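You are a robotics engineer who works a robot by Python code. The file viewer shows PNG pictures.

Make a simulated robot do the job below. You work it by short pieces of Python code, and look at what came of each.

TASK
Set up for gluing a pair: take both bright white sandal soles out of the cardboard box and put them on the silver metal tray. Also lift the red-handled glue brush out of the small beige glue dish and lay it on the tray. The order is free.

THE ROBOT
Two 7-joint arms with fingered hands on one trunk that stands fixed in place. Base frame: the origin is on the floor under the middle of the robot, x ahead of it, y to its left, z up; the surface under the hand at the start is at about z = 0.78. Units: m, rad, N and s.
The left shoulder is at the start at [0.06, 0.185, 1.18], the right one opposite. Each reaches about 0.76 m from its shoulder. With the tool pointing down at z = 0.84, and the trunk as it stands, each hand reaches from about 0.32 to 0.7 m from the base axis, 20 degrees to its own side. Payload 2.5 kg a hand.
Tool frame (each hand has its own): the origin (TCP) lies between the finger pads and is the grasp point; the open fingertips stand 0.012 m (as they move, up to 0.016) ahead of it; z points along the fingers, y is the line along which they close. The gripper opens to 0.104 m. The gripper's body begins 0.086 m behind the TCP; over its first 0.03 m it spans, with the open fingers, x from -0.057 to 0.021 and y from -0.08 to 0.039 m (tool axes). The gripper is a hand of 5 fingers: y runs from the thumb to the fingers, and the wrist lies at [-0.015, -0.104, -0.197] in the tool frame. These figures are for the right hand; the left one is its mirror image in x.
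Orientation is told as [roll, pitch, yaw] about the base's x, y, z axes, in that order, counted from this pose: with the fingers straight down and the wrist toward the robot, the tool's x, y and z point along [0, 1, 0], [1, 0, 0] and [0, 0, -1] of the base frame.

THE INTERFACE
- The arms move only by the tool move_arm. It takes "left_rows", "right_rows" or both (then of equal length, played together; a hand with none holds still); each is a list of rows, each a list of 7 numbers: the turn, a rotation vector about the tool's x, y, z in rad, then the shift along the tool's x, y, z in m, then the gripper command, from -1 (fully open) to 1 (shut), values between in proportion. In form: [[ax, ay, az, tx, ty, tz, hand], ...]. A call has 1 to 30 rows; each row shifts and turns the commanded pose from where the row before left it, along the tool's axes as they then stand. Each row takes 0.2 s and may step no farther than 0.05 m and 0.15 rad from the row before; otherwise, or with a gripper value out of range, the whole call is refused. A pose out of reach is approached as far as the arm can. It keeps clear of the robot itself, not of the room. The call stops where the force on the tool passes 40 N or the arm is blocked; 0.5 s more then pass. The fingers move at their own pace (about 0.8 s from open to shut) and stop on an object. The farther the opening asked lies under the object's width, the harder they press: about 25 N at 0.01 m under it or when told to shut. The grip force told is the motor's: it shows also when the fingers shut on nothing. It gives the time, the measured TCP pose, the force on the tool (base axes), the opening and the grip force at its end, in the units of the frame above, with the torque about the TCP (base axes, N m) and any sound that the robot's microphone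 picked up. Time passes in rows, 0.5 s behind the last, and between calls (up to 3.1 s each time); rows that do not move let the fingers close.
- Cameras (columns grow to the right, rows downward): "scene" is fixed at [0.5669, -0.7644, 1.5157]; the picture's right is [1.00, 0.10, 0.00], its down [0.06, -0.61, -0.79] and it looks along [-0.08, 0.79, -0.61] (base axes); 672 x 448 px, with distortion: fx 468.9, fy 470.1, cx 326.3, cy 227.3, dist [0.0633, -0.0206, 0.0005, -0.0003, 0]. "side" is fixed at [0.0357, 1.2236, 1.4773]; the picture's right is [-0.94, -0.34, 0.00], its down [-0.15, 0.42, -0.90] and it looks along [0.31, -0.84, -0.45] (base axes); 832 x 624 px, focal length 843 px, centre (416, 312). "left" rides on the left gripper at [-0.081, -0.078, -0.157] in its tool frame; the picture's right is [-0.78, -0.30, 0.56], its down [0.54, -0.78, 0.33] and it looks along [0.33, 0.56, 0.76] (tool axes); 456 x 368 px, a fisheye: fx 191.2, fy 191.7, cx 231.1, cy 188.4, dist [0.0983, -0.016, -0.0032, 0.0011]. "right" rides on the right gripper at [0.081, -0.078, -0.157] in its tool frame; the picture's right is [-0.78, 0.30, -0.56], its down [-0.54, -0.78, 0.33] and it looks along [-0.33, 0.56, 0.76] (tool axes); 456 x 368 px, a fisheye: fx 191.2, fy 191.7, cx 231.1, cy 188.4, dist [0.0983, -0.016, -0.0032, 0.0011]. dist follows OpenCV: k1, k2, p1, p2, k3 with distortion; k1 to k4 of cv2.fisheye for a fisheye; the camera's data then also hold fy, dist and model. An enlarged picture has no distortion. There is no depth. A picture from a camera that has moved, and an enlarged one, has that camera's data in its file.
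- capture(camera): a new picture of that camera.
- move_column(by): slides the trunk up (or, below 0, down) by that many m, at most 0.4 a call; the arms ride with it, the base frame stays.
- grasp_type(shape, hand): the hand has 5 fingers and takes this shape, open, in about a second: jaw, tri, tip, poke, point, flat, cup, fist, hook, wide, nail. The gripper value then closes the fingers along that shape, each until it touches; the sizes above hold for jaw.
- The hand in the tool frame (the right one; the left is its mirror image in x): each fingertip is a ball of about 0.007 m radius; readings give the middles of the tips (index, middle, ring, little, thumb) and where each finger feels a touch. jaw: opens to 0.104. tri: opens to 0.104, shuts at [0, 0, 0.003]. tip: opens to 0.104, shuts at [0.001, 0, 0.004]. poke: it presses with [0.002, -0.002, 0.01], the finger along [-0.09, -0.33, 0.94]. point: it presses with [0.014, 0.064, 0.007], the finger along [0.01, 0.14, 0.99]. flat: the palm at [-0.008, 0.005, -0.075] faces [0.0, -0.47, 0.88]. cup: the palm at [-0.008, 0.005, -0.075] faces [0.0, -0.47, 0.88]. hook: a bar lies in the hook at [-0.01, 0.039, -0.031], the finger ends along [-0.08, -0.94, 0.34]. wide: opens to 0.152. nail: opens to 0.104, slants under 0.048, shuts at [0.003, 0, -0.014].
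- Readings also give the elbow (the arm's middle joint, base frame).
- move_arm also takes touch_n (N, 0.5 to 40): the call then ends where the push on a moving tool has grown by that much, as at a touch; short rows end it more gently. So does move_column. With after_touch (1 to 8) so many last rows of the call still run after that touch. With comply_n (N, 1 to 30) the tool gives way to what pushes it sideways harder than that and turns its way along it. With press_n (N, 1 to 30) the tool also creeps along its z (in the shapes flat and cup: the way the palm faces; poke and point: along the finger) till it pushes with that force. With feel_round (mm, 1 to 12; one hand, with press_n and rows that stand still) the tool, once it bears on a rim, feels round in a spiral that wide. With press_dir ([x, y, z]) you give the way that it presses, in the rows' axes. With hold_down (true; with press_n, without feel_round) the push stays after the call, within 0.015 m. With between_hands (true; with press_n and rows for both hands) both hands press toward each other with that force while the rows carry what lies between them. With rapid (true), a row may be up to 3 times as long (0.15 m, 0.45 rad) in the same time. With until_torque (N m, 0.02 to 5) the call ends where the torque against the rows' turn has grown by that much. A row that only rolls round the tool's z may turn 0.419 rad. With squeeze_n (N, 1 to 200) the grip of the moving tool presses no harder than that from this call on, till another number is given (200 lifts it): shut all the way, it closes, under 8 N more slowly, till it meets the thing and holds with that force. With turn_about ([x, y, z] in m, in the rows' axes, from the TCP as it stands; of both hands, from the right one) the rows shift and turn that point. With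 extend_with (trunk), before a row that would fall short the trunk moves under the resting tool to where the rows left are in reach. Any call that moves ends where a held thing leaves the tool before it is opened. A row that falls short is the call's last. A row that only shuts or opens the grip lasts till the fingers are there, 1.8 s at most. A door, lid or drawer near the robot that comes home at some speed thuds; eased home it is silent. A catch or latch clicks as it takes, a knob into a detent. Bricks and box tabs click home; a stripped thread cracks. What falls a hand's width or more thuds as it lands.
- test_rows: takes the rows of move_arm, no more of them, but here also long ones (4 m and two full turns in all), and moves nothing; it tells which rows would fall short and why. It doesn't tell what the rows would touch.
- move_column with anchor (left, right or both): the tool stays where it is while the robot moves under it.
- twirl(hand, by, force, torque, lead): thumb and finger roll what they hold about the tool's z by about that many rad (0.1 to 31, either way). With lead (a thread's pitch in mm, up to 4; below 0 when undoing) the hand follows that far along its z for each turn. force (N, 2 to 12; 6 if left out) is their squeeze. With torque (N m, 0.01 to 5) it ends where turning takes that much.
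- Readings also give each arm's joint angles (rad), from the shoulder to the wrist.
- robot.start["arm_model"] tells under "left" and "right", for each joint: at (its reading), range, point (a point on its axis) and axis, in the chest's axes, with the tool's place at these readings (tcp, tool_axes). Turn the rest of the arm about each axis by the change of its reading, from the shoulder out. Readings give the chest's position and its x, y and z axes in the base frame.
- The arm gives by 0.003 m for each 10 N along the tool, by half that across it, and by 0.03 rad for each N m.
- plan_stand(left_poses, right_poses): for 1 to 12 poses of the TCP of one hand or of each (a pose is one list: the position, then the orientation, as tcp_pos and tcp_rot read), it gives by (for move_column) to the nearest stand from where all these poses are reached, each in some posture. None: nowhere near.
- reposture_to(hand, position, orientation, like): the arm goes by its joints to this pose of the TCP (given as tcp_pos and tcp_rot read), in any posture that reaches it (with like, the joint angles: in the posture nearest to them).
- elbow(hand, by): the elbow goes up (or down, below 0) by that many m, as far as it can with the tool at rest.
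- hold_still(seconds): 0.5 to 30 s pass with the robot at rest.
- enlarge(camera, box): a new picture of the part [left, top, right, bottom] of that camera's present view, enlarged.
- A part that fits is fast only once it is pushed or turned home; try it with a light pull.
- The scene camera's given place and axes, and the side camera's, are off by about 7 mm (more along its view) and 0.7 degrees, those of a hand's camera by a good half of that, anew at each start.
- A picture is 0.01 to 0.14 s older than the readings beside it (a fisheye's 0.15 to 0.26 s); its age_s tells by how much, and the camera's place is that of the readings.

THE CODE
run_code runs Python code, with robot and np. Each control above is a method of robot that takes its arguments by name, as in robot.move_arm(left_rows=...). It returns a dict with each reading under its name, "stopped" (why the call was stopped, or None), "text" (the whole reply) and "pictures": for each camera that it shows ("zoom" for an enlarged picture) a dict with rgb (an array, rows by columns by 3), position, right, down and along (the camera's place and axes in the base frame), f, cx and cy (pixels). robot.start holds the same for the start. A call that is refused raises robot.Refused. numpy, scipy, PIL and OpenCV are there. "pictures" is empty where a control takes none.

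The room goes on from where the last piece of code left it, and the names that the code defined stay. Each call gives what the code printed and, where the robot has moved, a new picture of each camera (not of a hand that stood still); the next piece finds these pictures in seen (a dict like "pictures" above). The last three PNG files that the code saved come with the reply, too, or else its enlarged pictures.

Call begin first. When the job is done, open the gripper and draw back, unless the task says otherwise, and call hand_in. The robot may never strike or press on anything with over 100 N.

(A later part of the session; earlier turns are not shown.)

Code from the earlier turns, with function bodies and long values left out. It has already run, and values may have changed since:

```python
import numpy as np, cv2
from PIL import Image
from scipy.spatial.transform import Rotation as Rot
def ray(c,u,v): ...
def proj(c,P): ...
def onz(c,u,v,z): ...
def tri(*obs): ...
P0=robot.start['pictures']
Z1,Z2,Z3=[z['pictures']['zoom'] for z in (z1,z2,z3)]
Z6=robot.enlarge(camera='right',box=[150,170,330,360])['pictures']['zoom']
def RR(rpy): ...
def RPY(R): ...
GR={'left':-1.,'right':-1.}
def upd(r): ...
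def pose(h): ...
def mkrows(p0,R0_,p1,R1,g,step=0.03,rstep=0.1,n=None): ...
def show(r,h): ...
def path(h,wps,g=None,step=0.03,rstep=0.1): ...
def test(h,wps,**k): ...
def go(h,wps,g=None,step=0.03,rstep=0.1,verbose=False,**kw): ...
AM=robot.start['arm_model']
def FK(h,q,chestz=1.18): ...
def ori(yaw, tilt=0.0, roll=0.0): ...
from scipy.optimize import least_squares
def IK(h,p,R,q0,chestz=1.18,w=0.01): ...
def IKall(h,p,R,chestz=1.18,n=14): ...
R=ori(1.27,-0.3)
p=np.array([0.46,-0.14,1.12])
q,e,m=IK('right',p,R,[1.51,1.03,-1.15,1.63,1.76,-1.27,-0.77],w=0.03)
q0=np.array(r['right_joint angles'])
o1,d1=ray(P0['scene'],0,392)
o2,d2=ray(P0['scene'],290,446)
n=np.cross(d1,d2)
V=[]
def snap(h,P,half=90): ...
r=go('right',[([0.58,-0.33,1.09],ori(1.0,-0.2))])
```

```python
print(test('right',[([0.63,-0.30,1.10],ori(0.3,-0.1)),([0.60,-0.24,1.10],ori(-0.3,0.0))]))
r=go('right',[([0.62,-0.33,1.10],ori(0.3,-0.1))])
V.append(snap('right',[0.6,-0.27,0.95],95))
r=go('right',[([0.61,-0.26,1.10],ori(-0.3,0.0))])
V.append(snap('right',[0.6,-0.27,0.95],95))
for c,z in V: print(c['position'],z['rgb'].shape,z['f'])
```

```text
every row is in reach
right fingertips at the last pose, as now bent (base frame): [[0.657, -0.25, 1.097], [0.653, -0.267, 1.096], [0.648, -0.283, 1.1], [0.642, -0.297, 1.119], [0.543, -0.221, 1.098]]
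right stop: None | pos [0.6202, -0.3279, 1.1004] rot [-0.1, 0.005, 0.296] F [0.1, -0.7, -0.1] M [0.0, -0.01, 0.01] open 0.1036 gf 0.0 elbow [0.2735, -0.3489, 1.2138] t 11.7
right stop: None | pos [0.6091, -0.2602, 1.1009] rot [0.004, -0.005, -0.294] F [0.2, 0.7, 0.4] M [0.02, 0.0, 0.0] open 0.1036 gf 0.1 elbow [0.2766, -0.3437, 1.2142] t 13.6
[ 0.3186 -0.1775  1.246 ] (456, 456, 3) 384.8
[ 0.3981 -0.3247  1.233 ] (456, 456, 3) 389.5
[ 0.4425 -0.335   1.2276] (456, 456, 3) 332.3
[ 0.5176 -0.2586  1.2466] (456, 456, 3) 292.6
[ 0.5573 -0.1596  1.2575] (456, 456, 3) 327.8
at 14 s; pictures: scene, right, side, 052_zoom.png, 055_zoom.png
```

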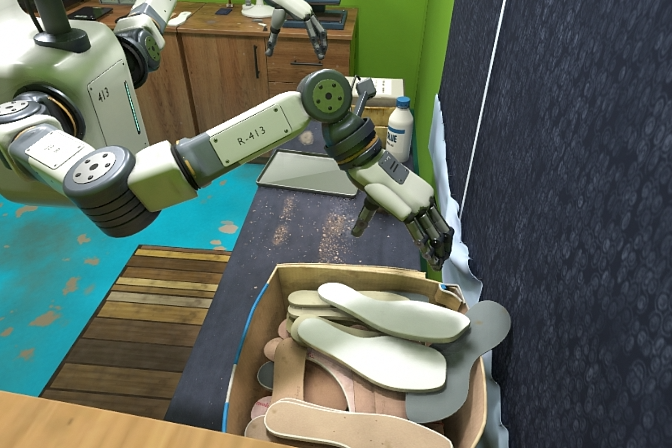

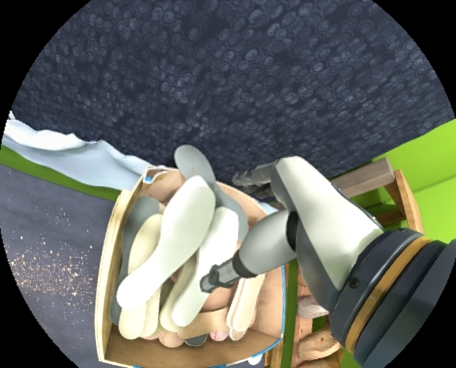

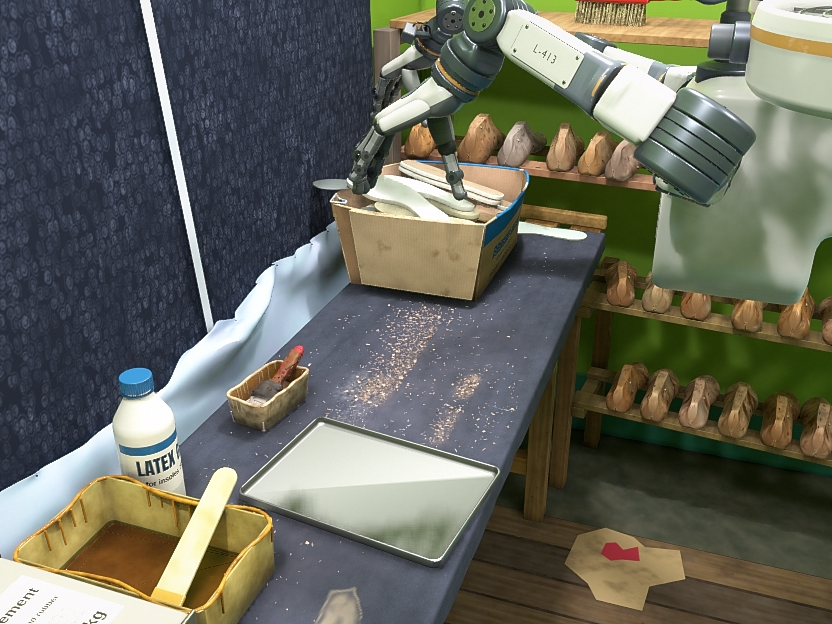

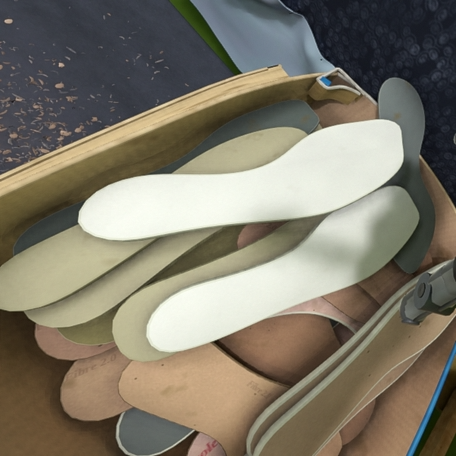

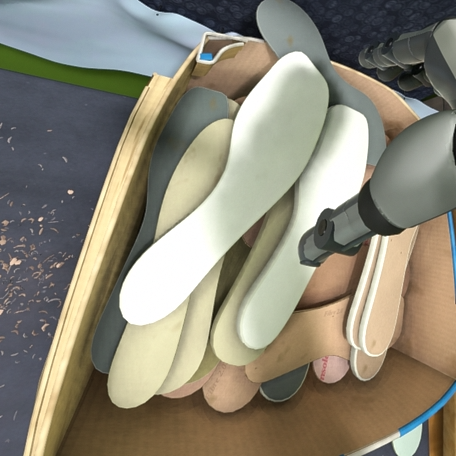

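```python
from scipy import ndimage as ndi
from scipy.optimize import minimize
from scipy.interpolate import splprep,splev
def projN(c,P):
    P=np.array(P,float)-c['position']; x,y,z=P@c['right'],P@c['down'],P@c['along']
    return np.c_[c['cx']+c['f']*x/z,c['cy']+c.get('fy',c['f'])*y/z]
def raysN(c,uv):
    uv=np.array(uv,float)
    return ((uv[:,:1]-c['cx'])/c['f'])*c['right']+((uv[:,1:]-c['cy'])/c.get('fy',c['f']))*c['down']+c['along']
def onplane(c,uv,pl,ref):
    n=np.array([-pl[1],-pl[2],1.]); p0=np.array([ref[0],ref[1],pl[0]]); D=raysN(c,uv); o=c['position']
    return o+D*(((p0-o)@n)/(D@n))[:,None]
def spl(pts,n=120):
    pts=np.array(pts+[pts[0]],float); t,_=splprep(pts.T,s=0,per=True,k=2); return np.array(splev(np.linspace(0,1,n,endpoint=False),t)).T
def snapedge(c,uv,rad=4,chan=2):
    g=ndi.gaussian_filter(c['rgb'][...,chan].astype(float),0.8)
    t=np.roll(uv,-1,0)-np.roll(uv,1,0); t/=np.linalg.norm(t,axis=1)[:,None]; n=np.c_[t[:,1],-t[:,0]]
    if np.mean(np.sum(n*(uv-uv.mean(0)),1))<0: n=-n
    s=np.arange(-rad,rad+.01,.25); P=uv[:,None]+s[None,:,None]*n[:,None]
    v=ndi.map_coordinates(g,[P[...,1],P[...,0]],order=1,mode='nearest'); d=-np.gradient(v,axis=1)
    k=d.argmax(1); return uv+s[k][:,None]*n,n,d.max(1)
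A3=[(79,218),(88,199),(115,182),(160,174),(210,174),(250,170),(275,160),(300,139),(330,126),(380,119),(398,125),(403,150),(400,168),(380,187),(330,211),(280,220),(220,225),(170,233),(125,239),(92,235)]
B3=[(147,333),(153,312),(180,292),(225,277),(265,263),(295,247),(315,227),(345,204),(385,186),(405,190),(418,213),(414,232),(392,260),(350,284),(300,301),(250,320),(205,343),(175,351),(155,347)]
def fitsole(pts,ref,pl0,base,views):
    uv=spl(pts); uv,_,_=snapedge(base,uv,3); uv=ndi.gaussian_filter1d(uv,0.8,axis=0,mode='wrap')
    pl=np.array(pl0,float)
    for rad in (12,8,5,3,3):
        T=[snapedge(c,projN(c,onplane(base,uv,pl,ref)),rad) for c in views]
        def f(x):
            W=onplane(base,uv,x,ref)
            return np.concatenate([np.sum((projN(c,W)-t[0])*t[1],1)*(t[2]>1) for c,t in zip(views,T)])
        s=least_squares(f,pl,loss='cauchy',f_scale=1.0,x_scale=[.001,.01,.01]); pl=s.x
    print(pl,np.median(np.abs(s.fun)))
    return pl,onplane(base,uv,pl,ref)
ZV=[v[1] for v in V]
plA,WA=fitsole(A3,(0.6,-0.23),[0.955,0.1,0],ZV[3],[ZV[i] for i in (0,1,2,4)])
plB,WB=fitsole(B3,(0.57,-0.31),[0.945,0.1,0],ZV[3],[ZV[i] for i in (0,1,2,4)])
def overlay(c,curves,scale=1):
    im=cv2.resize(c['rgb'],None,fx=scale,fy=scale,interpolation=cv2.INTER_CUBIC).copy()
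    for W,col in curves:
        for P in W:
            u,v=(proj(c,P)+.5)*scale-.5; cv2.circle(im,(int(round(u)),int(round(v))),1,col,-1)
    return im
ims=[overlay(c,[(WA,(255,0,0)),(WB,(0,0,255))]) for c in ZV]
ims.append(cv2.resize(overlay(Z1,[(WA,(255,0,0)),(WB,(0,0,255))])[:,150:598],(456,456)))
Image.fromarray(np.vstack([np.hstack(ims[:3]),np.hstack(ims[3:])])).save('ov.png')
def soleframe(W,pl):
    n=np.array([-pl[1],-pl[2],1.]);n/=np.linalg.norm(n)
    D=np.linalg.norm(W[:,None]-W[None],axis=2); i,j=np.unravel_index(D.argmax(),D.shape)
    u,s,vt=np.linalg.svd(W-W.mean(0)); a=vt[0]*np.sign(vt[0][0]); b=np.cross(n,a)
    L=np.c_[(W-W.mean(0))@a,(W-W.mean(0))@b]
    M=cv2.moments((L*1000).astype(np.float32)); c=np.array([M['m10'],M['m01']])/M['m00']/1000
    C=W.mean(0)+c[0]*a+c[1]*b; L=L-c
    print('centroid',C,'axis',a,'normal',n,'ext',L.min(0),L.max(0))
    for s_ in np.arange(-0.13,0.12,0.015):
        ys=[]
        for k in range(len(L)):
            p,q=L[k],L[(k+1)%len(L)]
            if (p[0]-s_)*(q[0]-s_)<0: ys.append(p[1]+(q[1]-p[1])*(s_-p[0])/(q[0]-p[0]))
        if len(ys)>=2: print('  s %.3f: %.4f %.4f w %.4f'%(s_,min(ys),max(ys),max(ys)-min(ys)))
    return C,np.c_[a,b,n],L
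CA,FA,LA=soleframe(WA,plA); CB,FB,LB=soleframe(WB,plB)
```

```text
[ 0.9373  0.1462 -0.2114] 0.7371834408979552
[0.9325 0.1442 0.0608] 1.0074599597522724
centroid [ 0.6136 -0.2505  0.9436] axis [ 0.8764 -0.429   0.2188] normal [-0.1416  0.2048  0.9685] ext [-0.1415 -0.0433] [0.1157 0.0427]
  s -0.130: -0.0116 0.0256 w 0.0372
  s -0.115: -0.0180 0.0304 w 0.0484
  s -0.100: -0.0204 0.0296 w 0.0500
  s -0.085: -0.0223 0.0261 w 0.0484
  s -0.070: -0.0252 0.0208 w 0.0460
  s -0.055: -0.0286 0.0172 w 0.0458
  s -0.040: -0.0322 0.0154 w 0.0476
  s -0.025: -0.0363 0.0164 w 0.0527
  s -0.010: -0.0401 0.0212 w 0.0613
  s 0.005: -0.0426 0.0296 w 0.0722
  s 0.020: -0.0433 0.0372 w 0.0805
  s 0.035: -0.0421 0.0413 w 0.0834
  s 0.050: -0.0394 0.0427 w 0.0820
  s 0.065: -0.0362 0.0422 w 0.0785
  s 0.080: -0.0317 0.0416 w 0.0733
  s 0.095: -0.0240 0.0400 w 0.0640
  s 0.110: -0.0020 0.0339 w 0.0359
centroid [ 0.5876 -0.3294  0.9339] axis [ 0.9275 -0.3567  0.1121] normal [-0.1425 -0.0601  0.988 ] ext [-0.1305 -0.0409] [0.105  0.0451]
  s -0.130: -0.0007 0.0085 w 0.0092
  s -0.115: -0.0161 0.0245 w 0.0406
  s -0.100: -0.0205 0.0260 w 0.0466
  s -0.085: -0.0226 0.0233 w 0.0459
  s -0.070: -0.0237 0.0204 w 0.0440
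  s -0.055: -0.0261 0.0184 w 0.0445
  s -0.040: -0.0286 0.0176 w 0.0462
  s -0.025: -0.0318 0.0195 w 0.0512
  s -0.010: -0.0354 0.0251 w 0.0605
  s 0.005: -0.0387 0.0328 w 0.0714
  s 0.020: -0.0406 0.0358 w 0.0765
  s 0.035: -0.0405 0.0390 w 0.0795
  s 0.050: -0.0382 0.0451 w 0.0833
  s 0.065: -0.0338 0.0409 w 0.0747
  s 0.080: -0.0276 0.0389 w 0.0665
  s 0.095: -0.0192 0.0316 w 0.0508
at 14 s; pictures: ov.png
```

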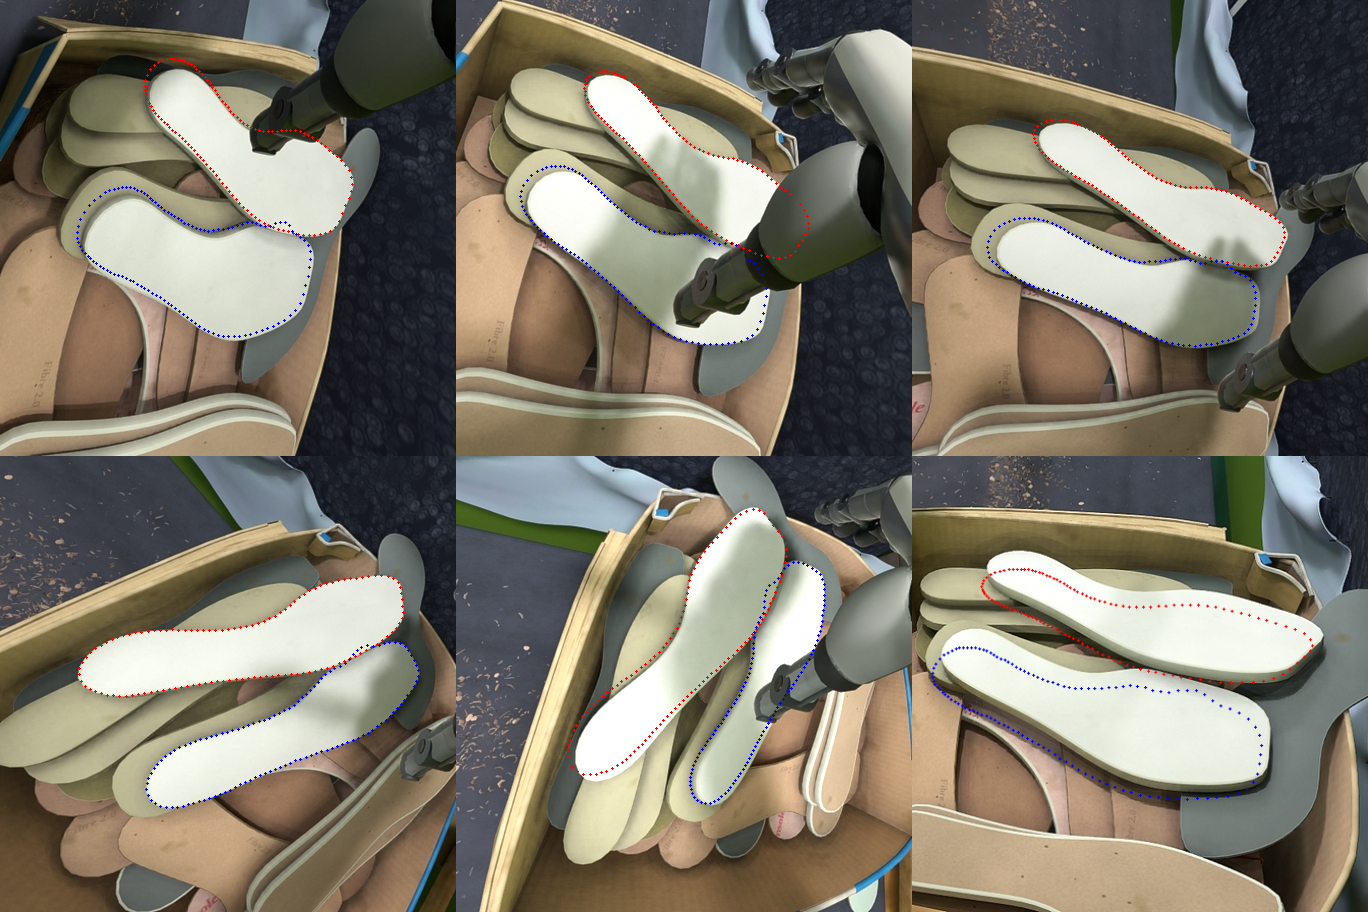

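```python
CAMT={'right':(np.array([0.081,-0.078,-0.157]),),'left':(np.array([-0.081,-0.078,-0.157]),)}
def corr(c,x):
    # x: rotation (camera axes) and shift (camera axes) of the mount
    Rc=np.c_[c['right'],c['down'],c['along']]; Rn=Rc@Rot.from_rotvec(x[:3]).as_matrix()
    d=dict(c); d['position']=c['position']+Rc@x[3:6]; d['right'],d['down'],d['along']=Rn.T; return d
sift=cv2.SIFT_create(contrastThreshold=0.015)
def feats(c,up=2):
    g=cv2.cvtColor(cv2.resize(c['rgb'],None,fx=up,fy=up,interpolation=cv2.INTER_CUBIC),cv2.COLOR_RGB2GRAY)
    k,d=sift.detectAndCompute(g,None); uv=(np.array([p.pt for p in k])+.5)/up-.5
    return uv,d
def camdir(c,uv):
    Rc=np.c_[c['right'],c['down'],c['along']]
    return np.array([np.linalg.solve(Rc,ray(c,u,v)[1]) for u,v in uv])
def matches(cs):
    F=[feats(c) for c in cs]; M=[]
    for i in range(len(cs)):
        for j in range(i+1,len(cs)):
            b=cs[j]['position']-cs[i]['position']
            if np.linalg.norm(b)<0.02: continue
            m=cv2.BFMatcher().knnMatch(F[i][1],F[j][1],k=2)
            g=[(a.queryIdx,a.trainIdx) for a,b_ in m if a.distance<0.72*b_.distance]
            if not g: continue
            ui=F[i][0][[a for a,_ in g]];uj=F[j][0][[a for _,a in g]]
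            keep=[]
            for k in range(len(g)):
                p,e=tri((cs[i],*ui[k]),(cs[j],*uj[k])); d=(p-cs[i]['position'])@ray(cs[i],*ui[k])[1]
                if d>0.22 and e.sum()/d<0.02: keep.append(k)
            if keep: M.append((i,j,camdir(cs[i],ui[keep]),camdir(cs[j],uj[keep])))
    return M
def calib(cs,M):
    def f(x):
        C=[corr(c,x) for c in cs]; out=[]
        for i,j,a,b in M:
            A=a@np.array([C[i]['right'],C[i]['down'],C[i]['along']]);B=b@np.array([C[j]['right'],C[j]['down'],C[j]['along']])
            t=C[j]['position']-C[i]['position']; t/=np.linalg.norm(t)
            e=np.sum(np.cross(A,B)*t,1)/np.sqrt(np.sum(np.cross(t,A)**2,1)+np.sum(np.cross(t,B)**2,1))
            out.append(e/0.002)
        return np.r_[np.concatenate(out),x[:3]/0.005,x[3:]/0.003]
    s=least_squares(f,np.zeros(6),loss='soft_l1',x_scale=0.003)
    print(len(s.fun),'before',np.median(abs(f(np.zeros(6)))),'after',np.median(abs(s.fun)),s.x,'sd',np.sqrt(np.diag(np.linalg.inv(s.jac.T@s.jac))))
    return s.x
csR=[v[0] for v in V]+ZV+[P0['right'],Z6]
MR=matches(csR); print([(i,j,len(a)) for i,j,a,b in MR])
xR=calib(csR,MR)
print([ (c['along'],z['along']) for c,z in V][:2])
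```

```text
[(0, 1, 518), (0, 2, 192), (0, 3, 45), (0, 4, 59), (0, 6, 12), (0, 7, 6), (0, 8, 7), (0, 9, 5), (0, 10, 59), (0, 11, 6), (1, 2, 809), (1, 3, 147), (1, 4, 54), (1, 5, 8), (1, 7, 20), (1, 8, 3), (1, 9, 8), (1, 10, 268), (1, 11, 4), (2, 3, 537), (2, 4, 267), (2, 5, 3), (2, 6, 14), (2, 8, 2), (2, 9, 1), (2, 10, 381), (2, 11, 5), (3, 4, 817), (3, 5, 17), (3, 6, 16), (3, 7, 60), (3, 9, 4), (3, 10, 260), (3, 11, 4), (4, 5, 35), (4, 6, 16), (4, 7, 47), (4, 8, 22), (4, 10, 355), (4, 11, 8), (5, 6, 69), (5, 7, 34), (5, 8, 63), (5, 9, 30), (5, 11, 7), (6, 7, 168), (6, 8, 40), (6, 9, 22), (6, 10, 3), (6, 11, 4), (7, 8, 56), (7, 9, 12), (7, 10, 3), (7, 11, 4), (8, 9, 46), (8, 11, 14), (9, 11, 12)]
5694 before 1.9218437788807414 after 1.5672983685657835 [ 0.0053  0.0012 -0.0158  0.0225 -0.0082 -0.0369] sd [0.0004 0.0004 0.0004 0.0008 0.0003 0.001 ]
[(array([ 0.6836,  0.3703, -0.6289]), array([ 0.6836,  0.3703, -0.6289])), (array([ 0.5888,  0.4019, -0.7013]), array([ 0.5888,  0.4019, -0.7013]))]
at 14 s; pictures: none, as the robot has not moved
```

```python
def filt(cs,M,fn):
    out=[]
    for i,j,a,b in M:
        A=a@np.array([cs[i]['right'],cs[i]['down'],cs[i]['along']]);B=b@np.array([cs[j]['right'],cs[j]['down'],cs[j]['along']])
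        t=cs[j]['position']-cs[i]['position']; keep=[];E=[]
        for k in range(len(A)):
            s=np.linalg.lstsq(np.c_[A[k],-B[k]],t,rcond=None)[0]; p=cs[i]['position']+s[0]*A[k]
            if fn(p): keep.append(k); E.append(np.cross(A[k],B[k])@t/np.sqrt(np.sum(np.cross(t,A[k])**2)+np.sum(np.cross(t,B[k])**2)))
        if keep:
            out.append((i,j,a[keep],b[keep]))
            if len(keep)>12: print(i,j,len(keep),'med %.4f'%np.median(E),'mad %.4f'%np.median(abs(E-np.median(E))))
    return out
MR2=filt(csR,MR,lambda p:p[0]<0.72 and p[2]<1.0)
xR=calib(csR,MR2)
xR=calib(csR,[m for m in MR2 if m[0]>=5 and m[1]<10])
for c,z in V: print(c['age_s'],z['age_s'],c['position']-z['position'])
```

```text
0 1 94 med -0.0041 mad 0.0011
0 2 47 med 0.0036 mad 0.0005
0 10 14 med 0.0034 mad 0.0008
1 2 115 med 0.0029 mad 0.0013
1 10 15 med -0.0006 mad 0.0010
2 3 18 med 0.0049 mad 0.0042
2 10 22 med 0.0088 mad 0.0009
3 4 34 med 0.0038 mad 0.0007
5 6 26 med 0.0018 mad 0.0004
5 7 14 med 0.0021 mad 0.0012
5 8 16 med 0.0021 mad 0.0027
6 7 102 med 0.0005 mad 0.0009
6 8 35 med -0.0016 mad 0.0029
7 8 33 med 0.0032 mad 0.0010
8 9 39 med -0.0023 mad 0.0039
8 11 14 med 0.0033 mad 0.0049
790 before 1.7088762668990014 after 1.049668004765968 [ 0.0107  0.0127 -0.0128  0.0069 -0.0034 -0.0195] sd [0.0011 0.0012 0.0009 0.0014 0.0006 0.0016]
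290 before 1.2361036051630574 after 0.6311070608559186 [ 0.0084  0.0148 -0.0099  0.0017 -0.0034 -0.0141] sd [0.0024 0.0026 0.0018 0.0021 0.0009 0.0025]
0.204 0.204 [0. 0. 0.]
0.208 0.208 [0. 0. 0.]
0.206 0.206 [0. 0. 0.]
0.219 0.219 [0. 0. 0.]
0.2 0.2 [0. 0. 0.]
at 14 s; pictures: none, as the robot has not moved
```

```python
def calib2(cs,M,grp):
    ng=max(grp)+1
    def cams(x): return [corr(corr(c,x[:6]),x[6+6*g:12+6*g]) for c,g in zip(cs,grp)]
    def f(x):
        C=cams(x); out=[]
        for i,j,a,b in M:
            A=a@np.array([C[i]['right'],C[i]['down'],C[i]['along']]);B=b@np.array([C[j]['right'],C[j]['down'],C[j]['along']])
            t=C[j]['position']-C[i]['position']; t/=np.linalg.norm(t)
            e=np.sum(np.cross(A,B)*t,1)/np.sqrt(np.sum(np.cross(t,A)**2,1)+np.sum(np.cross(t,B)**2,1))/0.0012
            out.append(np.sign(e)*np.sqrt(np.log1p(e**2)))
        v=x[6:].reshape(-1,6)
        return np.r_[np.concatenate(out),x[:3]/0.005,x[3:6]/0.003,(v[:,:3]/0.003).ravel(),(v[:,3:]/0.001).ravel()]
    s=least_squares(f,np.zeros(6+6*ng),x_scale=0.003)
    print(np.median(abs(s.fun)),s.x[:6]);print(s.x[6:].reshape(-1,6))
    return s.x,cams(s.x)
xall,CC=calib2(csR,MR2,[0,1,2,3,4,0,1,2,3,4,5,5])
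ZC=CC[5:10]
def fitcurved(pts,W0,C,F,base,views):
    uv=spl(pts); uv,_,_=snapedge(base,uv,3); uv=ndi.gaussian_filter1d(uv,0.8,axis=0,mode='wrap')
    L=(W0-C)@F; kn=np.linspace(-0.14,0.12,7); D=raysN(base,uv); o=base['position']
    def Wf(x):
        z=np.interp(L[:,0],kn,x[:7])+x[7]*L[:,1]
        return o+D*((z-o[2])/D[:,2])[:,None]
    x=np.r_[C[2]+F[2,0]*kn+np.array([.015,.012,.008,.004,0,0,0]),F[2,1]]
    for rad in (9,6,4,3,3):
        T=[snapedge(c,projN(c,Wf(x)),rad) for c in views]
        def f(x):
            W=Wf(x)
            return np.r_[np.concatenate([np.sum((projN(c,W)-t[0])*t[1],1)*(t[2]>1) for c,t in zip(views,T)]),np.diff(x[:7],2)/0.003]
        s=least_squares(f,x,loss='cauchy',f_scale=1.0,x_scale=0.001); x=s.x
    print(x,np.median(np.abs(s.fun)))
    return Wf(x)
WA2=fitcurved(A3,WA,CA,FA,ZC[3],[ZC[i] for i in (0,1,2,4)])
WB2=fitcurved(B3,WB,CB,FB,ZC[3],[ZC[i] for i in (0,1,2,4)])
ims=[overlay(c,[(WA2,(255,0,0)),(WB2,(0,0,255))]) for c in ZC]
ims.append(cv2.resize(overlay(Z1,[(WA2,(255,0,0)),(WB2,(0,0,255))])[:,150:598],(456,456)))
Image.fromarray(np.vstack([np.hstack(ims[:3]),np.hstack(ims[3:])])).save('ov.png')
Image.fromarray(overlay(Z2,[(WA2,(255,0,0)),(WB2,(0,0,255))])).save('ov2.png')
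```

```text
0.4786978110793087 [ 0.0024  0.0033 -0.0073 -0.0012 -0.0025  0.0013]
[[-0.0012  0.0012  0.0014  0.0002  0.0009  0.0001]
 [-0.0054  0.0075  0.006  -0.0009 -0.0002 -0.0007]
 [-0.0007 -0.0056 -0.0001  0.0012 -0.0014 -0.0005]
 [ 0.01   -0.0031 -0.0136 -0.0002  0.001   0.0008]
 [-0.0014 -0.001  -0.0004  0.      0.0006  0.0006]
 [-0.0005  0.0021  0.0041 -0.0005 -0.0011 -0.0002]]
[ 0.9237  0.93    0.9379  0.946   0.9532  0.962   0.9736 -0.0688] 0.5270398798001704
[0.9291 0.9274 0.9303 0.9349 0.9392 0.9422 0.9594 0.1563] 0.7582310595406389
at 14 s; pictures: ov.png, ov2.png
```

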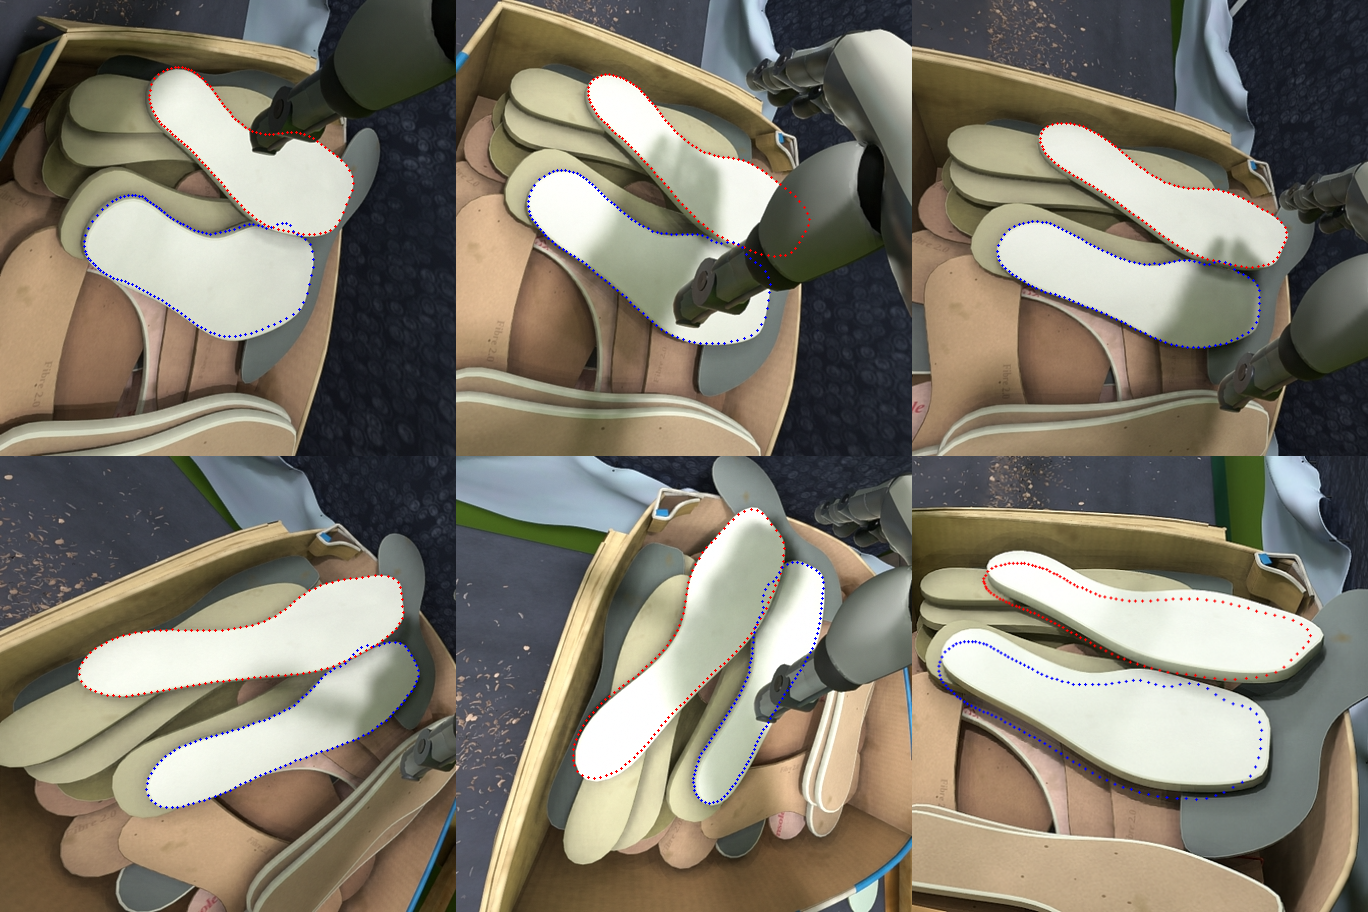

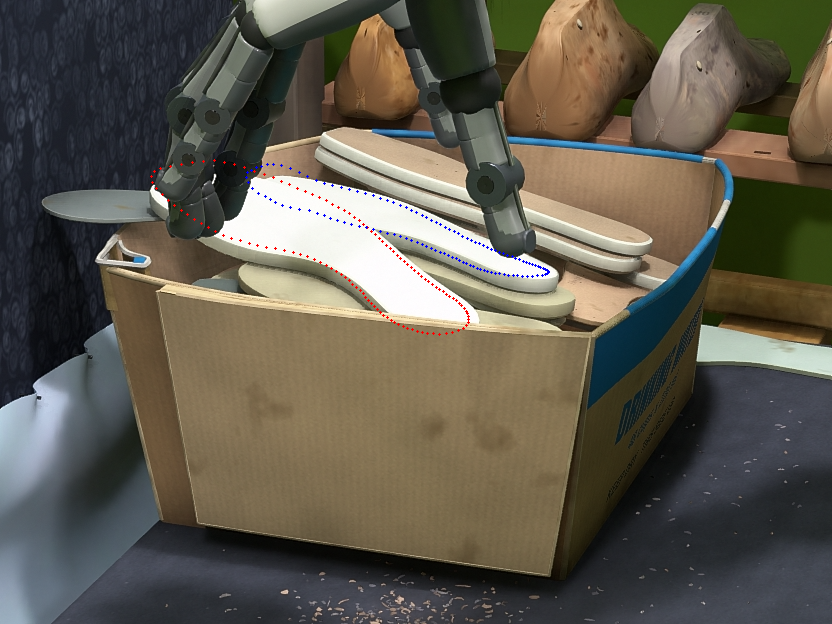

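```python
def planefit(W):
    A=np.c_[np.ones(len(W)),W[:,0]-W[:,0].mean(),W[:,1]-W[:,1].mean()]; return np.linalg.lstsq(A,W[:,2],rcond=None)[0]
CA,FA,LA=soleframe(WA2,planefit(WA2)); CB,FB,LB=soleframe(WB2,planefit(WB2))
def graspR(F,hand='right',sgn=1,dyaw=0.,tilt=0.):
    a,b,n=F.T
    y=sgn*(b*np.cos(dyaw)-a*np.sin(dyaw)); z=-n; x=np.cross(y,z)
    return np.c_[x,y,z]@Rot.from_rotvec([0,tilt,0]).as_matrix()
RA=graspR(FA,dyaw=-0.08); print(RPY(RA))
GA=CA+FA@[-0.045,-0.008,0]; print(GA)
print(test('right',[(GA+[0,0,0.10],RA),(GA,RA)]))
r=go('right',[(GA+[-0.02,0,0.13],RA)])
def fing(h,g,n=4,**kw):
    GR[h]=g; r=upd(robot.move_arm(**{h+'_rows':[[0,0,0,0,0,0,g]]*n},**kw)); return r
for g in (-0.5,-0.25,0,0.25):
    r=fing('right',g,2); print(g,r['right_opening'],r['right_fingertips'])
r=fing('right',-0.35,2); print(r['text'])
```

```text
centroid [ 0.6152 -0.2502  0.9485] axis [ 0.8946 -0.4043  0.1902] normal [-0.1448  0.1404  0.9795] ext [-0.1376 -0.042 ] [0.1119 0.0417]
  s -0.130: -0.0088 0.0219 w 0.0307
  s -0.115: -0.0165 0.0286 w 0.0452
  s -0.100: -0.0191 0.0289 w 0.0479
  s -0.085: -0.0210 0.0256 w 0.0466
  s -0.070: -0.0240 0.0204 w 0.0444
  s -0.055: -0.0274 0.0169 w 0.0443
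  s -0.040: -0.0311 0.0151 w 0.0462
  s -0.025: -0.0354 0.0162 w 0.0516
  s -0.010: -0.0390 0.0213 w 0.0603
  s 0.005: -0.0414 0.0298 w 0.0711
  s 0.020: -0.0419 0.0370 w 0.0789
  s 0.035: -0.0406 0.0407 w 0.0812
  s 0.050: -0.0378 0.0416 w 0.0795
  s 0.065: -0.0348 0.0411 w 0.0759
  s 0.080: -0.0300 0.0403 w 0.0703
  s 0.095: -0.0218 0.0379 w 0.0597
  s 0.110: 0.0102 0.0275 w 0.0174
centroid [ 0.5905 -0.3282  0.937 ] axis [ 0.9352 -0.3411  0.0951] normal [-0.1451 -0.1243  0.9816] ext [-0.1274 -0.0411] [0.101  0.0455]
  s -0.115: -0.0141 0.0239 w 0.0381
  s -0.100: -0.0198 0.0262 w 0.0460
  s -0.085: -0.0225 0.0234 w 0.0460
  s -0.070: -0.0236 0.0204 w 0.0440
  s -0.055: -0.0262 0.0184 w 0.0446
  s -0.040: -0.0287 0.0176 w 0.0463
  s -0.025: -0.0318 0.0196 w 0.0514
  s -0.010: -0.0354 0.0254 w 0.0608
  s 0.005: -0.0387 0.0333 w 0.0720
  s 0.020: -0.0407 0.0362 w 0.0769
  s 0.035: -0.0408 0.0401 w 0.0809
  s 0.050: -0.0388 0.0454 w 0.0842
  s 0.065: -0.0346 0.0411 w 0.0756
  s 0.080: -0.0281 0.0394 w 0.0676
  s 0.095: -0.0157 0.0287 w 0.0444
[-0.1964  0.0517  1.0547]
[ 0.5716 -0.2392  0.9405]
every row is in reach
right fingertips at the last pose, as now bent (base frame): [[0.595, -0.187, 0.932], [0.61, -0.194, 0.934], [0.624, -0.202, 0.942], [0.634, -0.208, 0.963], [0.542, -0.291, 0.941]]
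right stop: None | pos [0.5517, -0.2392, 1.0702] rot [-0.197, 0.053, 1.054] F [0.1, 0.2, -0.8] M [-0.01, 0.0, -0.01] open 0.1036 gf 0.1 elbow [0.2485, -0.3773, 1.1878] t 16.9
-0.5 0.0808 [[0.0064, 0.0462, 0.0031], [-0.0108, 0.0461, 0.0036], [-0.0279, 0.0468, 0.0], [-0.0433, 0.0481, -0.0146], [0.0, -0.0469, 0.0034]]
-0.25 0.0653 [[0.0056, 0.0396, 0.0042], [-0.0111, 0.0409, 0.0046], [-0.0264, 0.0399, -0.0006], [-0.0419, 0.0423, -0.0127], [-0.0002, -0.0396, 0.0024]]
0 0.0513 [[0.0064, 0.0335, 0.0043], [-0.0117, 0.0332, 0.0037], [-0.0274, 0.0333, -0.0008], [-0.0416, 0.0363, -0.0132], [0.0003, -0.0332, 0.0026]]
0.25 0.0385 [[0.0057, 0.0262, 0.0042], [-0.0104, 0.027, 0.0043], [-0.0268, 0.0282, -0.0006], [-0.0424, 0.0295, -0.0125], [-0.0004, -0.0258, 0.0031]]
clock: 22.6
left_tcp_pos: [0.3775, 0.3022, 1.1613]
left_tcp_rot: [0.001, -0.001, 0.001]
left_force: [0.2, -0.2, -0.5]
left_mean force: [-0.19, -0.13, 0.11]
left_moment: [0.01, -0.01, -0.01]
left_opening: 0.1037
left_gripper_force: 0.0
left_shape: jaw
left_fingertips: [[-0.0055, 0.0579, 0.0033], [0.0115, 0.0591, 0.0037], [0.0283, 0.0599, 0.0009], [0.0433, 0.0575, -0.0191], [-0.0002, -0.0582, 0.0023]]
left_joint angles: [0.246, 1.866, 0.267, 2.084, 1.74, -1.311, 0.588]
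left_elbow: [0.0585, 0.4423, 1.2754]
right_tcp_pos: [0.5518, -0.2395, 1.0706]
right_tcp_rot: [-0.197, 0.052, 1.05]
right_force: [-0.1, -0.3, -0.5]
right_mean force: [0.31, -0.17, 0.26]
right_moment: [-0.02, 0.01, 0.01]
right_opening: 0.0704
right_gripper_force: 0.1
right_shape: jaw
right_fingertips: [[0.0058, 0.042, 0.0039], [-0.0103, 0.0414, 0.0044], [-0.0266, 0.0422, -0.0008], [-0.0421, 0.0426, -0.0136], [-0.0002, -0.0428, 0.0027]]
right_joint angles: [1.492, 0.867, -1.126, 1.276, 1.644, -1.347, -0.737]
right_elbow: [0.2485, -0.3773, 1.1878]
right joints allow a turn about the tool's z of: [3.316, -0.698]
trunk travel left (down, up): [-0.586, 0.354]
chest position: [0.001, -0.0002, 1.1906]
chest axes: [[1.0, 0.0, 0.0], [0.0, 1.0, 0.0], [0.0, 0.0, 1.0]]
at 23 s; pictures: scene, right, side
```

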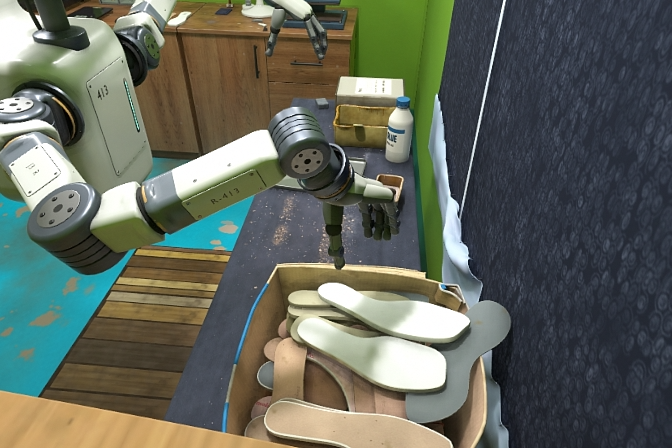

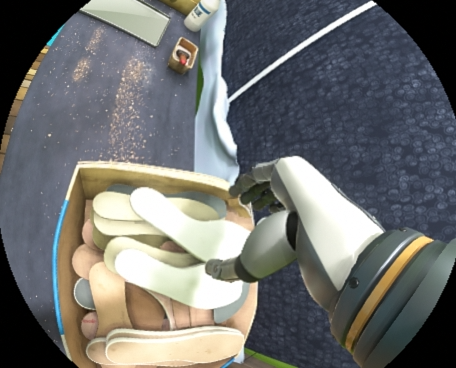

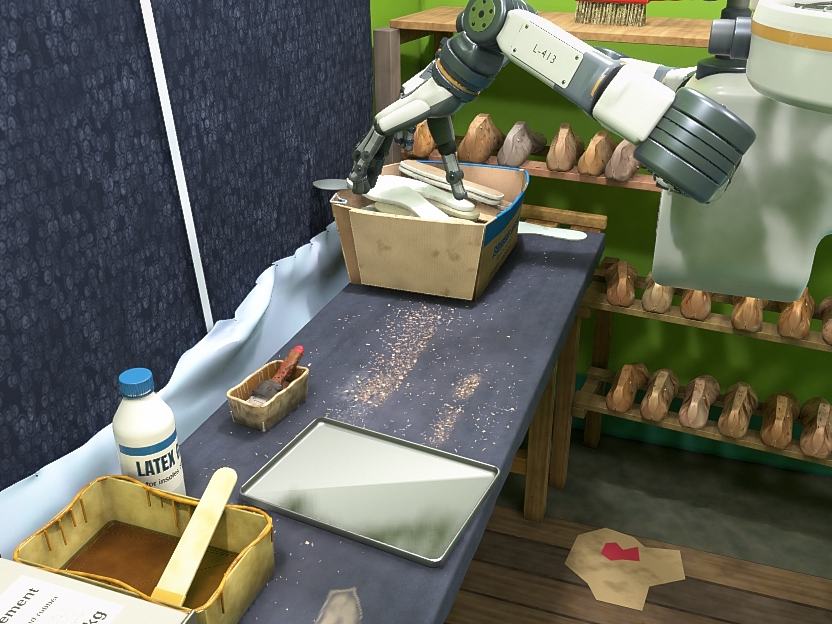

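```python
for nm,p,R in [('hand-over',[0.38,0.05,0.79],ori(-1.57,0.0)),('tray1',[0.36,0.37,0.79],ori(-1.70,0)),('tray2',[0.38,0.47,0.79],ori(-1.70,0)),('tray2b',[0.45,0.46,0.79],ori(-1.70,0)),('brush',[0.605,0.245,0.84],ori(-0.2,0.0))]:
    for cz in (1.08,0.98):
        print(nm,cz); IKall('left',p,R,cz,n=8)
```

```text
hand-over 1.08
   [ 1.21  0.82 -1.46  1.86 -1.47  0.96  2.48] margin 0.52 elbow [0.25 0.37 1.01]
hand-over 0.98
   [ 1.67  0.84 -1.66  1.92 -1.16  0.97  2.53] margin 0.47 elbow [0.25 0.37 1.  ]
   [-0.95  2.48  0.79  1.92 -0.59  0.63  2.14] margin 0.08 elbow [0.25 0.34 1.1 ]
tray1 1.08
   [ 1.85  0.28  2.32  1.3  -2.07 -1.55 -3.  ] margin 0.00 elbow [0.31 0.27 1.14]
   [-0.97  2.11  0.16  1.31 -0.25  1.2   0.9 ] margin 0.18 elbow [0.19 0.42 1.14]
   [ 1.15  1.33 -1.38  1.3  -0.97  1.48  1.3 ] margin 0.53 elbow [0.14 0.44 1.05]
   [1.77 0.21 2.2  1.3  1.22 1.65 0.09] margin 0.36 elbow [0.32 0.26 1.12]
   [-0.99  2.41 -0.25  1.31 -2.86 -1.21 -2.58] margin 0.00 elbow [0.24 0.37 1.17]
tray1 0.98
   [ 1.53  1.39 -1.5   1.37 -0.94  1.69  1.47] margin 0.32 elbow [0.13 0.45 0.98]
   [ 2.13  0.24  2.25  1.37 -2.24 -1.66 -2.91] margin 0.10 elbow [0.29 0.26 1.11]
   [-0.6   2.04  0.15  1.37 -0.43  1.42  1.15] margin 0.53 elbow [0.15 0.42 1.07]
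   [2.09 0.21 2.19 1.37 0.97 1.7  0.2 ] margin 0.30 elbow [0.29 0.26 1.1 ]
   [-0.69  2.52 -0.41  1.37 -2.86 -1.38 -2.5 ] margin 0.00 elbow [0.21 0.35 1.13]
tray2 1.08
   [ 1.32  1.01 -1.6   0.38 -0.93  1.81  0.8 ] margin 0.19 elbow [0.22 0.4  1.04]
   [ 1.38  0.65  1.85  0.37 -1.41 -1.96 -2.7 ] margin 0.04 elbow [0.26 0.36 1.04]
   [1.42 0.66 1.99 0.37 1.57 1.93 0.44] margin 0.08 elbow [0.26 0.36 1.04]
tray2 0.98
   [ 1.68  1.11 -1.78  0.56 -0.92  1.94  0.98] margin 0.07 elbow [0.2  0.42 0.99]
   [ 1.79  0.61  2.09  0.56 -1.97 -2.01 -2.73] margin 0.00 elbow [0.27 0.35 1.02]
   [-1.13  2.21  0.18  0.57 -0.1   1.81  0.75] margin 0.02 elbow [0.22 0.4  1.03]
   [1.81 0.61 2.13 0.56 1.12 1.99 0.42] margin 0.01 elbow [0.27 0.35 1.02]
   [-1.15  2.36 -0.35  0.57 -2.74 -1.84 -2.55] margin 0.00 elbow [0.24 0.38 1.04]
tray2b 1.08
tray2b 0.98
brush 1.08
   [ 1.76 -0.31  2.08  1.22 -1.25 -0.95 -1.32] margin 0.09 elbow [0.32 0.12 1.12]
   [ 0.88  0.38 -0.2   1.22 -2.6   1.41  3.  ] margin 0.00 elbow [0.27 0.28 0.93]
   [ 1.52  0.81 -1.64  1.22 -1.74  0.83 -2.85] margin 0.15 elbow [0.26 0.37 1.07]
brush 0.98
   [ 1.96 -0.32  2.04  1.21 -1.45 -1.08 -1.15] margin 0.08 elbow [0.31 0.12 1.07]
   [ 1.1   0.36 -0.16  1.2  -2.63  1.64  3.  ] margin 0.00 elbow [0.3  0.28 0.88]
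   [-1.08  2.44  0.89  1.21 -1.21  0.77 -2.95] margin 0.05 elbow [0.26 0.35 1.07]
   [ 1.69  0.8  -1.56  1.21 -1.67  1.06 -2.9 ] margin 0.10 elbow [0.26 0.36 1.  ]
at 23 s; pictures: none, as the robot has not moved
```

```python
for nm,p,R in [('hand-over',[0.40,0.05,0.79],ori(0.3,0.0)),('tray1',[0.37,0.37,0.79],ori(1.44,0)),('tray2',[0.38,0.47,0.79],ori(1.44,0)),('tray2 toe in',[0.45,0.46,0.79],ori(1.44,0)),('tray1 toe in',[0.43,0.37,0.79],ori(-1.70,0))]:
    for cz in (1.15,1.05):
        print(nm,cz); IKall('left',p,R,cz,n=10)
```

```text
hand-over 1.15
   [ 0.07 -0.04 -0.57  1.98  2.67  1.61 -2.4 ] margin 0.20 elbow [0.1  0.16 0.88]
   [ 1.46  0.35 -2.11  1.98 -2.49  1.45 -0.92] margin 0.37 elbow [0.32 0.26 1.11]
   [ 0.16  0.08 -0.68  1.98 -0.37 -1.67  0.89] margin 0.34 elbow [0.12 0.19 0.89]
hand-over 1.05
   [ 1.64  0.44 -1.89  2.15  0.88 -1.6   2.09] margin 0.36 elbow [0.31 0.28 1.06]
   [ 1.79  0.38 -2.04  2.15 -2.18  1.47 -0.96] margin 0.36 elbow [0.31 0.27 1.1 ]
   [ 0.27 -0.14 -0.56  2.15 -0.5  -1.96  0.57] margin 0.04 elbow [0.15 0.14 0.8 ]
tray1 1.15
   [ 0.16 -0.07  0.37  1.92  2.46  1.65 -2.28] margin 0.33 elbow [0.12 0.17 0.89]
   [ 0.81  1.18 -1.29  1.93 -2.5   1.68 -0.88] margin 0.32 elbow [0.15 0.43 1.07]
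   [ 1.8  -0.32  2.54  1.93 -0.26 -0.06 -1.29] margin 0.03 elbow [0.32 0.11 1.19]
   [-1.15  2.41  0.24  1.93  1.1  -1.06  2.77] margin 0.00 elbow [0.25 0.36 1.22]
   [ 1.82 -0.3   2.57  1.92 -2.81  0.06  1.23] margin 0.00 elbow [0.32 0.12 1.2 ]
   [ 0.13 -0.    0.31  1.93 -0.62 -1.7   0.93] margin 0.31 elbow [0.11 0.19 0.88]
   [ 1.23  1.18 -1.79  1.93 -2.38  1.58 -0.76] margin 0.43 elbow [0.17 0.43 1.11]
tray1 1.05
   [ 1.57  1.29 -1.82  2.09 -2.19  1.77 -0.88] margin 0.23 elbow [0.15 0.44 1.05]
   [ 2.12 -0.4   2.48  2.09 -2.1  -0.14  0.38] margin 0.00 elbow [0.28 0.09 1.17]
   [-0.8   2.17  0.33  2.09  1.2  -1.38  2.47] margin 0.35 elbow [0.19 0.4  1.15]
   [ 0.43 -0.16  0.45  2.09 -0.9  -1.83  0.51] margin 0.17 elbow [0.19 0.15 0.81]
   [ 0.42 -0.14  0.43  2.09  2.26  1.85 -2.62] margin 0.15 elbow [0.19 0.16 0.81]
tray2 1.15
   [ 1.    1.33 -1.5   1.69 -2.41  1.36 -1.08] margin 0.45 elbow [0.13 0.44 1.11]
   [ 1.52 -0.19  2.13  1.69 -1.26 -0.38 -0.26] margin 0.21 elbow [0.33 0.15 1.13]
   [-1.12  2.14  0.22  1.69  1.03 -0.97  2.41] margin 0.03 elbow [0.2  0.41 1.2 ]
   [ 1.84  0.12  2.57  1.69 -2.18  0.1   0.25] margin 0.00 elbow [0.32 0.23 1.21]
   [ 0.29  0.12  0.58  1.69 -0.53 -1.52  0.73] margin 0.48 elbow [0.15 0.23 0.9 ]
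   [ 0.35  0.03  0.68  1.69  2.53  1.46 -2.5 ] margin 0.33 elbow [0.17 0.21 0.9 ]
tray2 1.05
   [-0.63  1.98  0.14  1.85  1.12 -1.25  2.12] margin 0.52 elbow [0.14 0.43 1.13]
   [ 0.69  1.42 -0.83  1.85 -2.34  1.65 -1.3 ] margin 0.36 elbow [0.11 0.45 1.02]
   [ 1.87 -0.21  2.13  1.85 -1.63 -0.38 -0.17] margin 0.20 elbow [0.32 0.15 1.12]
   [ 0.65 -0.05  0.79  1.85 -0.84 -1.61  0.3 ] margin 0.35 elbow [0.23 0.18 0.84]
   [ 1.24  1.46 -1.45  1.85 -2.28  1.59 -1.24] margin 0.42 elbow [0.11 0.45 1.04]
   [ 0.58  0.02  0.71  1.85  2.38  1.68 -2.76] margin 0.24 elbow [0.22 0.2  0.83]
tray2 toe in 1.15
   [ 1.26  1.09 -1.73  1.39 -2.3   1.32 -1.14] margin 0.57 elbow [0.19 0.41 1.1 ]
   [ 1.21 -0.27  1.66  1.39 -1.49 -0.72  0.39] margin 0.14 elbow [0.31 0.13 1.05]
   [ 0.5   0.13  0.5   1.39 -0.63 -1.47  0.85] margin 0.54 elbow [0.2  0.23 0.92]
   [ 0.62 -0.04  0.76  1.39  2.29  1.32 -2.46] margin 0.36 elbow [0.23 0.19 0.94]
tray2 toe in 1.05
   [-0.95  2.23  0.36  1.56  1.33 -1.14  2.07] margin 0.21 elbow [0.21 0.39 1.13]
   [ 1.22  1.19 -1.33  1.55 -2.33  1.63 -1.34] margin 0.38 elbow [0.17 0.43 1.01]
   [ 1.51 -0.31  1.71  1.55 -1.67 -0.78  0.26] margin 0.09 elbow [0.32 0.12 1.03]
   [ 0.77 -0.01  0.69  1.56 -0.9  -1.56  0.51] margin 0.39 elbow [0.26 0.19 0.87]
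   [ 1.53  1.2  -1.75  1.55 -2.21  1.54 -1.26] margin 0.47 elbow [0.18 0.43 1.04]
   [ 0.76 -0.01  0.68  1.55  2.25  1.57 -2.63] margin 0.37 elbow [0.26 0.2  0.87]
tray1 toe in 1.15
   [ 1.29  0.3   1.86  0.62 -1.28 -1.81 -2.67] margin 0.20 elbow [0.3  0.28 1.07]
   [ 1.15  0.89 -1.48  0.62 -0.94  1.52  1.03] margin 0.48 elbow [0.23 0.38 1.08]
   [1.34 0.32 2.03 0.62 1.68 1.75 0.46] margin 0.26 elbow [0.3  0.29 1.08]
   [ 1.    0.86 -1.04  0.62  1.88 -1.62 -2.06] margin 0.39 elbow [0.22 0.38 1.06]
tray1 toe in 1.05
   [ 1.7   0.26  2.13  0.9  -1.81 -1.8  -2.75] margin 0.21 elbow [0.32 0.27 1.07]
   [ 1.43  1.06 -1.6   0.9  -0.92  1.61  1.24] margin 0.39 elbow [0.21 0.41 1.03]
   [1.71 0.26 2.16 0.9  1.31 1.79 0.4 ] margin 0.22 elbow [0.32 0.27 1.07]
   [ 1.26  1.05 -1.27  0.9   2.05 -1.69 -1.85] margin 0.32 elbow [0.21 0.41 1.01]
at 23 s; pictures: none, as the robot has not moved
```

```python
def snap(h,P=None,half=90,wait=0.5):
    if wait: upd(robot.hold_still(seconds=wait))
    c=robot.capture(camera=h)['pictures'][h]
    if P is None: return c
    return c,zoom(h,P,half,c)
def zoom(h,P,half,c=None):
    if c is None: c=P0[h]
    u,v=proj(c,P); W,H=c['rgb'].shape[1],c['rgb'].shape[0]; hv=half if h in('left','right') else half*H/W
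    box=[int(max(0,u-half)),int(max(0,v-hv)),int(min(W,u+half)),int(min(H,v+hv))]
    return robot.enlarge(camera=h,box=box)['pictures']['zoom']
wp=[([0.46,0.44,1.05],ori(0,0)),([0.42,0.47,1.03],ori(0.8,0)),([0.54,0.33,1.0],ori(0,0))]
print(test('left',wp))
VL=[]
for w in wp:
    r=go('left',[w]); c=snap('left'); zt=zoom('left',[0.40,0.415,0.78],100,c); zb=zoom('left',[0.61,0.27,0.83],45,c); VL.append((c,zt,zb))
Image.fromarray(np.vstack([np.hstack([cv2.resize(v[k]['rgb'],(456,456)) for v in VL]) for k in (1,2)])).save('ov.png')
print([(v[1]['rgb'].shape,v[2]['rgb'].shape) for v in VL])
```

```text
every row is in reach
left fingertips at the last pose, as now bent (base frame): [[0.598, 0.325, 0.997], [0.599, 0.342, 0.996], [0.6, 0.359, 1.0], [0.597, 0.374, 1.019], [0.481, 0.331, 0.998]]
left stop: None | pos [0.4593, 0.4408, 1.0507] rot [-0.001, 0.0, -0.001] F [-0.5, -0.2, 0.6] M [-0.02, 0.0, -0.04] open 0.1037 gf 0.1 elbow [0.0968, 0.4462, 1.2428] t 24.5
left stop: None | pos [0.4213, 0.4705, 1.0285] rot [0.003, -0.002, 0.8] F [-0.4, 0.0, 0.2] M [0.01, 0.0, 0.02] open 0.1037 gf 0.0 elbow [0.0803, 0.4491, 1.2467] t 27.0
left stop: None | pos [0.5401, 0.3314, 1.0018] rot [0.0, 0.002, -0.006] F [0.3, 0.0, -0.1] M [0.03, -0.01, 0.0] open 0.1037 gf 0.1 elbow [0.1941, 0.4, 1.2801] t 29.6
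[((456, 456, 3), (456, 456, 3)), ((456, 456, 3), (456, 456, 3)), ((456, 456, 3), (456, 456, 3))]
at 30 s; pictures: scene, left, side, ov.png
```

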